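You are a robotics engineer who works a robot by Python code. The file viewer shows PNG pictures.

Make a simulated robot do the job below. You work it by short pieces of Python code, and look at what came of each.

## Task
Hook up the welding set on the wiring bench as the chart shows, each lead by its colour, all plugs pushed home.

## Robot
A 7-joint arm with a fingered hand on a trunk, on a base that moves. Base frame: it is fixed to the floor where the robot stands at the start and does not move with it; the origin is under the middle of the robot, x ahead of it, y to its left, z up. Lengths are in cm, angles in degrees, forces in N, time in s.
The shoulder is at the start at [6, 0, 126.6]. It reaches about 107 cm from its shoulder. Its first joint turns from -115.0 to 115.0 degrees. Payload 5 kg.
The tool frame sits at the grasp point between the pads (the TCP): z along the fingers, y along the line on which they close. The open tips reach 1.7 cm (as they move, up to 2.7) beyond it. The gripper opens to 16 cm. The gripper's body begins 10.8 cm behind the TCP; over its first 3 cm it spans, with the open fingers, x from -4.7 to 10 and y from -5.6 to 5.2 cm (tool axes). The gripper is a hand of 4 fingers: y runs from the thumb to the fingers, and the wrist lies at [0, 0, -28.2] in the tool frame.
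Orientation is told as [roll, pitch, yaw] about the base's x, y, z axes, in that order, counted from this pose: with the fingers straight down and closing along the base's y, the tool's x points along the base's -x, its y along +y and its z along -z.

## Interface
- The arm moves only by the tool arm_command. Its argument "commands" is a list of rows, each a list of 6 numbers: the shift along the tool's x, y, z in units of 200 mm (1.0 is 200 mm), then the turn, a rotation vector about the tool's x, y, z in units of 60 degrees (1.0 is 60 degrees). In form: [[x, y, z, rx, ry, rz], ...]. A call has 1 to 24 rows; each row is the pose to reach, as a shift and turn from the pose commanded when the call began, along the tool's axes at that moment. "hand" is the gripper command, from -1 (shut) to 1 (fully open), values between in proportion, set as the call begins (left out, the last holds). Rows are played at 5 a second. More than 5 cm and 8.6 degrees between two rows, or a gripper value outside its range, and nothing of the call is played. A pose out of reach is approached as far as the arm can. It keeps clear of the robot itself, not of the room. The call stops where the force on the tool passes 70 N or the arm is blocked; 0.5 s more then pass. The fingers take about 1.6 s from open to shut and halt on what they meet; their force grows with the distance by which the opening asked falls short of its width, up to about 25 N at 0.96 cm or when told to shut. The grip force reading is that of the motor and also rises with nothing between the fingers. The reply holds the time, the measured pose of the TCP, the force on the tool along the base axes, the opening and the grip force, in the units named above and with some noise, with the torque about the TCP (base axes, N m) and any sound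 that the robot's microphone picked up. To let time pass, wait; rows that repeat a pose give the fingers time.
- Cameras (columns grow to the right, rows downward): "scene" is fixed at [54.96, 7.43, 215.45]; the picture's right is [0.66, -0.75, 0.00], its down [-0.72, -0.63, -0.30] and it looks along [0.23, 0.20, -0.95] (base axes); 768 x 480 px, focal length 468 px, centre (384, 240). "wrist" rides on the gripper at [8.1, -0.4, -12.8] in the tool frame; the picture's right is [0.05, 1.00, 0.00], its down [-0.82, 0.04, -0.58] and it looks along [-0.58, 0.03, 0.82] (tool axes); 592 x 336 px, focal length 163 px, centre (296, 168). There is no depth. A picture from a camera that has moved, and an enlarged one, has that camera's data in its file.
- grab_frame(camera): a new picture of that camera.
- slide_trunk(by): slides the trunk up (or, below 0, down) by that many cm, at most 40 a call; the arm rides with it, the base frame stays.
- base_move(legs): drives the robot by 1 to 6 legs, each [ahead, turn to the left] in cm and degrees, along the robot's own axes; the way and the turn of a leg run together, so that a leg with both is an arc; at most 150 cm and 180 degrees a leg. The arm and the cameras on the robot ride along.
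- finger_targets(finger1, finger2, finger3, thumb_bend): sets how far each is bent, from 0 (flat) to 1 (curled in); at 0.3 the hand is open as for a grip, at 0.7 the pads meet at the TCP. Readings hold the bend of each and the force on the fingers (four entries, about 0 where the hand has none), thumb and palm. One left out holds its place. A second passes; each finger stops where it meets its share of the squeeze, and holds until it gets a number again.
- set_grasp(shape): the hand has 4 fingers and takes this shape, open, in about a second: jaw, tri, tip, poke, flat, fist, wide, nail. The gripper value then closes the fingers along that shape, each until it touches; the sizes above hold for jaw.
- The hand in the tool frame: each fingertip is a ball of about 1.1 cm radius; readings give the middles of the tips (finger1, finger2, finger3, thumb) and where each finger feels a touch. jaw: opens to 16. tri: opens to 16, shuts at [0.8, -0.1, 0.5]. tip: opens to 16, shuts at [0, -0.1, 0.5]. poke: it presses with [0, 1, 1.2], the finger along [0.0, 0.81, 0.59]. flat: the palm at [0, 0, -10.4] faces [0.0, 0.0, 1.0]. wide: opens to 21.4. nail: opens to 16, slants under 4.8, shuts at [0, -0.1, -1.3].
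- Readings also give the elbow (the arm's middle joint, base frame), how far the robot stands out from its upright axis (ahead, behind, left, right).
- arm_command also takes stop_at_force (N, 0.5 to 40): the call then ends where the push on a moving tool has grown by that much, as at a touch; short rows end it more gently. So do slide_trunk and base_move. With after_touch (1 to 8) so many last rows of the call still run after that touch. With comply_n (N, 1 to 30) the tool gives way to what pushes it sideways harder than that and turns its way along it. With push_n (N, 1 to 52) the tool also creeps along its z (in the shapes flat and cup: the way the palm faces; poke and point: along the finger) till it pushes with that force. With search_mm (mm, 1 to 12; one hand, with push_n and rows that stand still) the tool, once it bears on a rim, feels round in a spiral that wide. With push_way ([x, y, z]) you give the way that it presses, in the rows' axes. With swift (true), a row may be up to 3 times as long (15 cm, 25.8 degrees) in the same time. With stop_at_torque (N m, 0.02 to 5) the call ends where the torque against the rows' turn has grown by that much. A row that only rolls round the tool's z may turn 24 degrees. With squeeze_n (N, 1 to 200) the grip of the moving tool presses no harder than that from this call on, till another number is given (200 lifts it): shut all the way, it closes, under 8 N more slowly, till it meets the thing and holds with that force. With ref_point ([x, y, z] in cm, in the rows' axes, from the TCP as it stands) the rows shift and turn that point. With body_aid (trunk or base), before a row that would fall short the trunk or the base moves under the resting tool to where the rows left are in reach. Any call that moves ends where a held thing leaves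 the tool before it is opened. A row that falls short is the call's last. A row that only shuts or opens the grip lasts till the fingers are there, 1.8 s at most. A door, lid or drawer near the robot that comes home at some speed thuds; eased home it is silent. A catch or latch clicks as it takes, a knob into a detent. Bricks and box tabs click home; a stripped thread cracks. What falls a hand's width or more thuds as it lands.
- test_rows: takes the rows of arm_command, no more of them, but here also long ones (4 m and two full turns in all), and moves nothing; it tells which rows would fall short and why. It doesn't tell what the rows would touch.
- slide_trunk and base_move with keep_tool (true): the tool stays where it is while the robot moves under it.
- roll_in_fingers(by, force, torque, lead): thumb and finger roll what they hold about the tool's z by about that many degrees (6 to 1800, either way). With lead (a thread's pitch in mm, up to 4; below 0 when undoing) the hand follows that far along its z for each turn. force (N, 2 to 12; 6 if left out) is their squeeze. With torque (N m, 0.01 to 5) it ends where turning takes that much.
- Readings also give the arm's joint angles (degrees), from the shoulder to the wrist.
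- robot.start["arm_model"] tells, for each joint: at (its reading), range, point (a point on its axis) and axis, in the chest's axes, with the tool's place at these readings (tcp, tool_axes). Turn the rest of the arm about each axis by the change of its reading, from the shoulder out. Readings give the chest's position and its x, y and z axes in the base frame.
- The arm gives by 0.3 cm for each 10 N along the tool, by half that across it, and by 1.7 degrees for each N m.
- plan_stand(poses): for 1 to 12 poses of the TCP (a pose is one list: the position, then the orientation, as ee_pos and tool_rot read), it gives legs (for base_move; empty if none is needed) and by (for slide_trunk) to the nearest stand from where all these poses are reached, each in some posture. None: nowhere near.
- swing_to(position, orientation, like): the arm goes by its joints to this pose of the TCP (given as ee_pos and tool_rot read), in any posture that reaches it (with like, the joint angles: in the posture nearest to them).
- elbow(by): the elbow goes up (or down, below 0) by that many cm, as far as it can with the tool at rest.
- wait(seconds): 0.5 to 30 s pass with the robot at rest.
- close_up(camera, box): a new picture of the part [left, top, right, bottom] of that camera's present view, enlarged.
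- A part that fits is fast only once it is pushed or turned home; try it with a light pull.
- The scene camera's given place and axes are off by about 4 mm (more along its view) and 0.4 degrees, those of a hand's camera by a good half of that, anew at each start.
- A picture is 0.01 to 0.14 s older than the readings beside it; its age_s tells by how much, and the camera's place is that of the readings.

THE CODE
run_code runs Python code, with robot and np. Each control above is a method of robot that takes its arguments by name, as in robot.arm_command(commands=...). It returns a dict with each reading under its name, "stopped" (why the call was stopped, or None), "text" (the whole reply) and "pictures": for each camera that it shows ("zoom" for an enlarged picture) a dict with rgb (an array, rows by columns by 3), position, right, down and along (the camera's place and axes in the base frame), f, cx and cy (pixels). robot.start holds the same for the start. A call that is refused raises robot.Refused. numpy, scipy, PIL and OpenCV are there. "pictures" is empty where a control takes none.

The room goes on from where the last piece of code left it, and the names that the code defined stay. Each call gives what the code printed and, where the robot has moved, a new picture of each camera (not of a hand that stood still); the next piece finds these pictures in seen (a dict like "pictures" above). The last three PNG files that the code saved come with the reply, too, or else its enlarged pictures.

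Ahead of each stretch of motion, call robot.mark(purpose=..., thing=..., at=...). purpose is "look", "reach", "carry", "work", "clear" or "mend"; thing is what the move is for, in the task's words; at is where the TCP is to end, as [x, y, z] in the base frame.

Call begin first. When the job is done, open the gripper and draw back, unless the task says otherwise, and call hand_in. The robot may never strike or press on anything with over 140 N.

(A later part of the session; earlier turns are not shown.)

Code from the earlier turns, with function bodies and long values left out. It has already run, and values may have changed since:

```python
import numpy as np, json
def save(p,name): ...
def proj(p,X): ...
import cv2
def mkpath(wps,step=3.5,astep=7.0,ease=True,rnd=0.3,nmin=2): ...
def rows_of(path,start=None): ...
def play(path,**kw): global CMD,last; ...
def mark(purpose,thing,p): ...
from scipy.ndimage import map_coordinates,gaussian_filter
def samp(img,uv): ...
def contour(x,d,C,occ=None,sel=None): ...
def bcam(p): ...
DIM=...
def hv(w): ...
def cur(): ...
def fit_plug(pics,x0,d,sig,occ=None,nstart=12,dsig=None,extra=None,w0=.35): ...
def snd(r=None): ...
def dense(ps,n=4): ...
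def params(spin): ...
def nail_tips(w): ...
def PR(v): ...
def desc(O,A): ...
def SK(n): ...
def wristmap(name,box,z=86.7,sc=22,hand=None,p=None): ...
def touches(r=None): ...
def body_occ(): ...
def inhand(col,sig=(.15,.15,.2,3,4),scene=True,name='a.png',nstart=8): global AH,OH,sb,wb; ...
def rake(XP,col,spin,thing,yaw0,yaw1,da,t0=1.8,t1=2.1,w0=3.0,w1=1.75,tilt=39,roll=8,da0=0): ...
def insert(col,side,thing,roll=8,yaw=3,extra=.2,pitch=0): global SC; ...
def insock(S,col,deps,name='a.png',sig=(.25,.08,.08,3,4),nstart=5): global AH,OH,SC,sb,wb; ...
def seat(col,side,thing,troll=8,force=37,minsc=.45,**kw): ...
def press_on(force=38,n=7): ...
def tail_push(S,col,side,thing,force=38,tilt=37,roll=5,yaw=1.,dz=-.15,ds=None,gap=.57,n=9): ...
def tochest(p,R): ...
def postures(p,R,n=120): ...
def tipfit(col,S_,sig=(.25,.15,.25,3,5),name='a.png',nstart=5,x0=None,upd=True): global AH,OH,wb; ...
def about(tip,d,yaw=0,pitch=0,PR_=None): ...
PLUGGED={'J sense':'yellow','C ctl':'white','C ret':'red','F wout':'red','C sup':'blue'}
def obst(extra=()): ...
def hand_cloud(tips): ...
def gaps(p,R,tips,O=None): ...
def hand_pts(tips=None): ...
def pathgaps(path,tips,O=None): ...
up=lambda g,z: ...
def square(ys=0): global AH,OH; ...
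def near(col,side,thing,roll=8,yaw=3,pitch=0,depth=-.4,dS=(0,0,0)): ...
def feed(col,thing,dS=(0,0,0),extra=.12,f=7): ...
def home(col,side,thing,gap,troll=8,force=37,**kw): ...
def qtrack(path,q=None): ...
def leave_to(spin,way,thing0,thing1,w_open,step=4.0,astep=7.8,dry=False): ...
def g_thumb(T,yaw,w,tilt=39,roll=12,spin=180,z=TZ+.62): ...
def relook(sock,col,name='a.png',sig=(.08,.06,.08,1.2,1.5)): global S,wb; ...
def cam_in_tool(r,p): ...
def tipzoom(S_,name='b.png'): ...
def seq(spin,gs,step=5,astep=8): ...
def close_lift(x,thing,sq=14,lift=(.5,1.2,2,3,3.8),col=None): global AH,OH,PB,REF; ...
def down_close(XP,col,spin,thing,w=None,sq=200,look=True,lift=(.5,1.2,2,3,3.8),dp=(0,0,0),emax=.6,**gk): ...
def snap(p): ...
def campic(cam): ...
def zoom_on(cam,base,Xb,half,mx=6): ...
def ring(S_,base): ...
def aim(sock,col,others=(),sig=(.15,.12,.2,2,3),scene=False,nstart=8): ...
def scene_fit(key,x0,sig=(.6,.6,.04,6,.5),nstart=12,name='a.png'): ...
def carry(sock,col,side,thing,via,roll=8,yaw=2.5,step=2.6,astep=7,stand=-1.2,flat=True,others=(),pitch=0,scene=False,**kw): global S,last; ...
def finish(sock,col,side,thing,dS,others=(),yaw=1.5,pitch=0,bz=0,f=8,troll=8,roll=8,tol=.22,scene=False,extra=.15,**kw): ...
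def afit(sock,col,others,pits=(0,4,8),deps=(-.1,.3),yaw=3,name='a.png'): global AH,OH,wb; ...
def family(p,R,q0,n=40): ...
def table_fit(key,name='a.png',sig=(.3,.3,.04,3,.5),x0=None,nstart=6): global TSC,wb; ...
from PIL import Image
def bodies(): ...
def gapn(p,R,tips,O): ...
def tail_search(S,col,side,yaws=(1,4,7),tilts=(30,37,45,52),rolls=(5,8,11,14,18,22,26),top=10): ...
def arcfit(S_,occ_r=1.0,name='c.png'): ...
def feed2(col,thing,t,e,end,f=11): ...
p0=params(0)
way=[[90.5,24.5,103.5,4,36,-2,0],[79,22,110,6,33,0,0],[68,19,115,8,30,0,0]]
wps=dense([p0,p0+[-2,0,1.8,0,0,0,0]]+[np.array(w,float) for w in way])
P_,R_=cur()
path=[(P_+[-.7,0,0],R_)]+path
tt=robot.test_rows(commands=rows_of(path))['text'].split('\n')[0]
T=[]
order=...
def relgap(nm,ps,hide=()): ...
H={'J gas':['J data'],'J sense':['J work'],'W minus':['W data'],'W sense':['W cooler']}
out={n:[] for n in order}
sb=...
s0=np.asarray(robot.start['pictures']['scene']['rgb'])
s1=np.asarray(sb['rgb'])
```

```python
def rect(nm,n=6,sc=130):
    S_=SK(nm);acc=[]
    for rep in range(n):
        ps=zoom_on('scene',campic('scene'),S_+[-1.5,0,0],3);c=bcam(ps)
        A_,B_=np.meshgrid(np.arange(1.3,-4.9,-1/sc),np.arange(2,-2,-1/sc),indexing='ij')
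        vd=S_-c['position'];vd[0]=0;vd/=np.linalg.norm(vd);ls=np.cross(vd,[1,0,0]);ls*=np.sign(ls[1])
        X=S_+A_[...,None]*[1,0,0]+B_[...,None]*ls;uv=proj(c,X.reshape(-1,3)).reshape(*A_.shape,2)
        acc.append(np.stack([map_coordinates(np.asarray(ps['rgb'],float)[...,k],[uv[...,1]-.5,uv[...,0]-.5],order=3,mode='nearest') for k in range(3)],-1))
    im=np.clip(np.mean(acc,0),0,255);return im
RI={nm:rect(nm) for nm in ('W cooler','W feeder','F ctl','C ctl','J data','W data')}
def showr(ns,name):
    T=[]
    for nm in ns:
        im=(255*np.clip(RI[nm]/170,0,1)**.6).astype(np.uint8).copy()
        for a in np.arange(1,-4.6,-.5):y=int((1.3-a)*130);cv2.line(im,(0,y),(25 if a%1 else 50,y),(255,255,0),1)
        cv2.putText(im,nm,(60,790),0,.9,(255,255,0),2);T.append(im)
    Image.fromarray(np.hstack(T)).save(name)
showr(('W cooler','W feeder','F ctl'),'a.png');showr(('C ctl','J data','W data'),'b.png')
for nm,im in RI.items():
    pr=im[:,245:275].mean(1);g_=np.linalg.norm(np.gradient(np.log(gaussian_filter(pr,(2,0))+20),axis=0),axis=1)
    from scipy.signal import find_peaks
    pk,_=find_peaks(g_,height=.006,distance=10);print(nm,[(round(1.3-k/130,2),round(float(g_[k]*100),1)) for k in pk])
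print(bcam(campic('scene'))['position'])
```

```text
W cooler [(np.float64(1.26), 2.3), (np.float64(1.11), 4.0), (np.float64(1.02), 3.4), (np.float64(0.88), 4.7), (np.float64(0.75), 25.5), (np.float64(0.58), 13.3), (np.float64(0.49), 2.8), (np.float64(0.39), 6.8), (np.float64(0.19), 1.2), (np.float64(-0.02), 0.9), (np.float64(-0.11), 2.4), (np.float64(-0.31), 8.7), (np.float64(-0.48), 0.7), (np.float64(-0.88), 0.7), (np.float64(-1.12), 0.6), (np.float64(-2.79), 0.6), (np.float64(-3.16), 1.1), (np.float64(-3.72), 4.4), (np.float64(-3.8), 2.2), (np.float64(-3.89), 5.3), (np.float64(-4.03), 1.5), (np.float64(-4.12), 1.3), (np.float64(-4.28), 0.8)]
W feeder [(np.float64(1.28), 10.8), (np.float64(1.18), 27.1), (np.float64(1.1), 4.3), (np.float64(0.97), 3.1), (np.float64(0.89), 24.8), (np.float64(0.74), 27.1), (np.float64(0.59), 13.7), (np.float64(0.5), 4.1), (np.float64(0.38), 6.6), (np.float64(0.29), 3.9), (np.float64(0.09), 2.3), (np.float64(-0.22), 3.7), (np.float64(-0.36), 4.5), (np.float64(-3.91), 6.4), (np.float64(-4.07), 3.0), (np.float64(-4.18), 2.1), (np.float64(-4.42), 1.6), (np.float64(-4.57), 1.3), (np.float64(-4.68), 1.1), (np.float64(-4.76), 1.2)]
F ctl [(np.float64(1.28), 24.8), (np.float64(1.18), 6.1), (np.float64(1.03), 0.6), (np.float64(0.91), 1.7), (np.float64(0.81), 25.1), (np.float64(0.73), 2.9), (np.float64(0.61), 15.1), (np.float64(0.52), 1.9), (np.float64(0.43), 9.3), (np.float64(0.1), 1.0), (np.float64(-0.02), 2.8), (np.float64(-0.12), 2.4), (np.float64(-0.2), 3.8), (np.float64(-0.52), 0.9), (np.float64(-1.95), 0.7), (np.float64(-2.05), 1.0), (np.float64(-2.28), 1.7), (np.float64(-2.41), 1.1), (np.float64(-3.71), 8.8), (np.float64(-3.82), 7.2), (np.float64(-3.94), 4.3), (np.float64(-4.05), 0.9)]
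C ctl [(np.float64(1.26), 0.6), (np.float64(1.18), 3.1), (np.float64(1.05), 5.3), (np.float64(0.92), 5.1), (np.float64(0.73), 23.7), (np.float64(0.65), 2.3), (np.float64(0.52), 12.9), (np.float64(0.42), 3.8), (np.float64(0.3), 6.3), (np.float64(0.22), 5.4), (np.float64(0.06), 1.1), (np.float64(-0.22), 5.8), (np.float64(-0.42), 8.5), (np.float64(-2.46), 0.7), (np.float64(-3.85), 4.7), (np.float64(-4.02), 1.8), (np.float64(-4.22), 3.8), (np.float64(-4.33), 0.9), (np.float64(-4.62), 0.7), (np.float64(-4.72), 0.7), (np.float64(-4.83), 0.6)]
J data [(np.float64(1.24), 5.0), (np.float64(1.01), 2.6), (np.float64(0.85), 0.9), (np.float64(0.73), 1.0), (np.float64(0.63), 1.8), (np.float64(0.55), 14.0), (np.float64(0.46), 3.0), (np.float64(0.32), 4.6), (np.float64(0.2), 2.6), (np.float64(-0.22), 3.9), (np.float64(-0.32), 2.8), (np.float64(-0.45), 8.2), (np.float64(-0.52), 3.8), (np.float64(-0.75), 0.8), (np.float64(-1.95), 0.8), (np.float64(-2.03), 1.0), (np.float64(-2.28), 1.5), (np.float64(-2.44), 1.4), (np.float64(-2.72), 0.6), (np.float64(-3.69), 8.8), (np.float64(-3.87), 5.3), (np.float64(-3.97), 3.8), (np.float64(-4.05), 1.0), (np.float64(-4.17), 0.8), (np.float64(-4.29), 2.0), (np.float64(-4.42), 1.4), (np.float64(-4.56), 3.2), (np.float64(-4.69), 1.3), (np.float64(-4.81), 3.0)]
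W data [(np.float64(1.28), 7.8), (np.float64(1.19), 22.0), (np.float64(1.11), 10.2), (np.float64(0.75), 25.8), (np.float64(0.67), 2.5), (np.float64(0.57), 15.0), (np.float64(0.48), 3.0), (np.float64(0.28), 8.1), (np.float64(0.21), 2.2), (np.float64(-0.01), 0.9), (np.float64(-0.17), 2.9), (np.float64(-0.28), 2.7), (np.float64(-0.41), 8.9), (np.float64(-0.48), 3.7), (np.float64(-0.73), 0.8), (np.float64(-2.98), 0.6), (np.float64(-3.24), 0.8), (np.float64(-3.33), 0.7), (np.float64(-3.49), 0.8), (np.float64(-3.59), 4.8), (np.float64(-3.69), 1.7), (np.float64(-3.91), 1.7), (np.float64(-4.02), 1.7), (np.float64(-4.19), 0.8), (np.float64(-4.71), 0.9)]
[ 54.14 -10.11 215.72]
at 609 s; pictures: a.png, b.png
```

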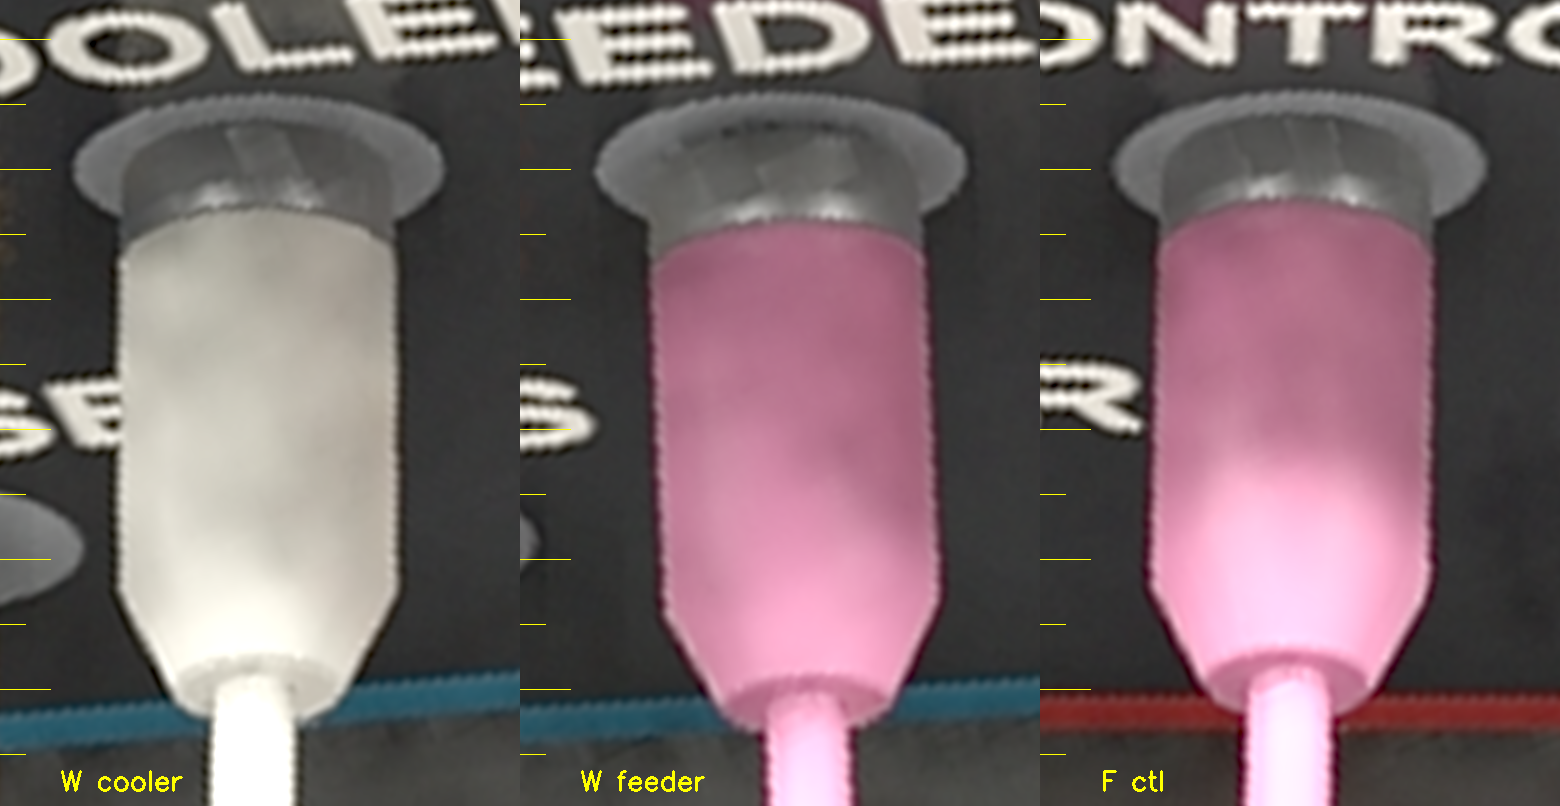

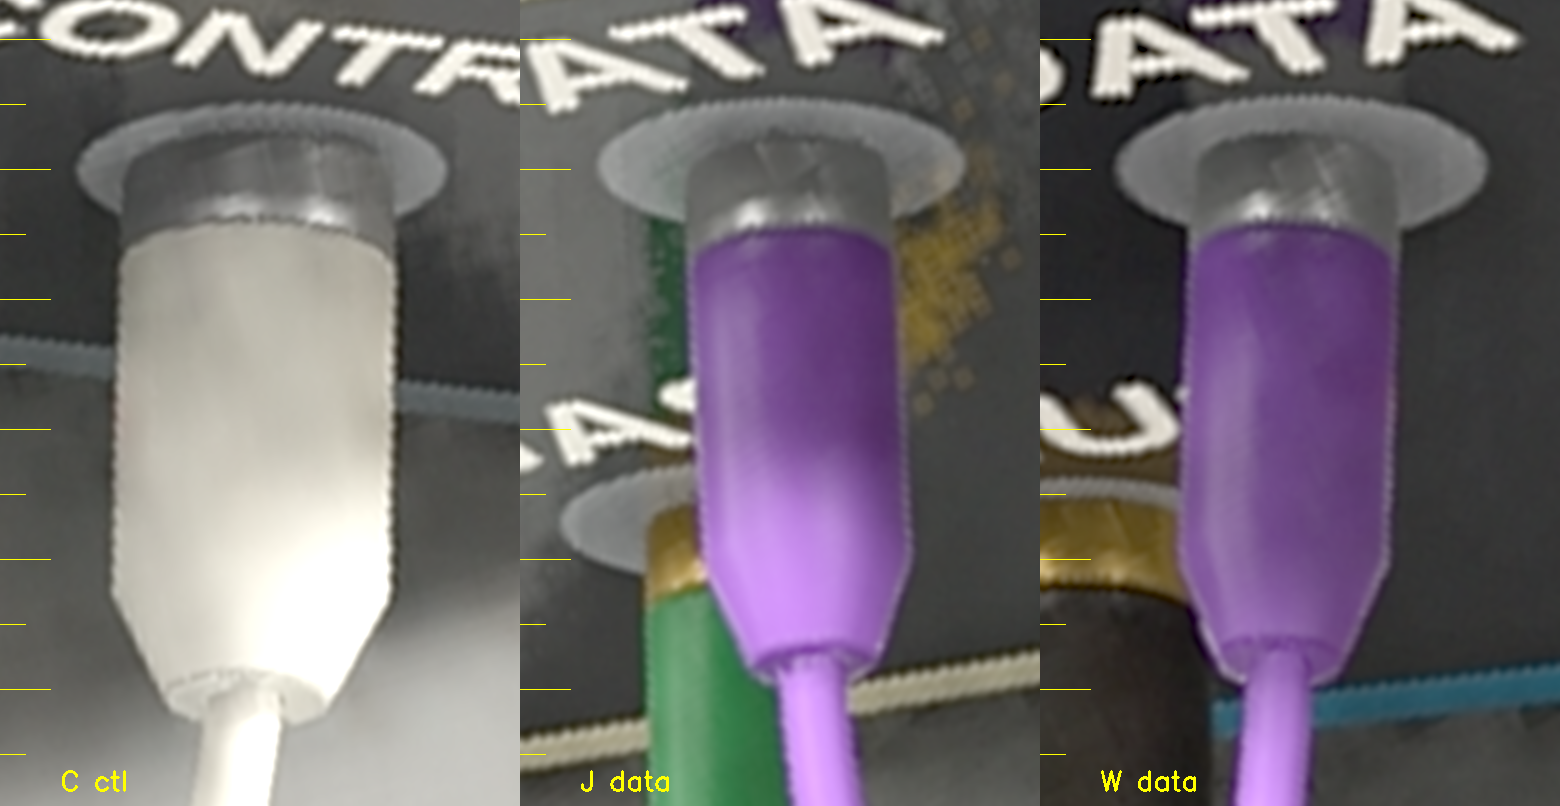

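Request:
hand_in()

```text
Handed in.
```

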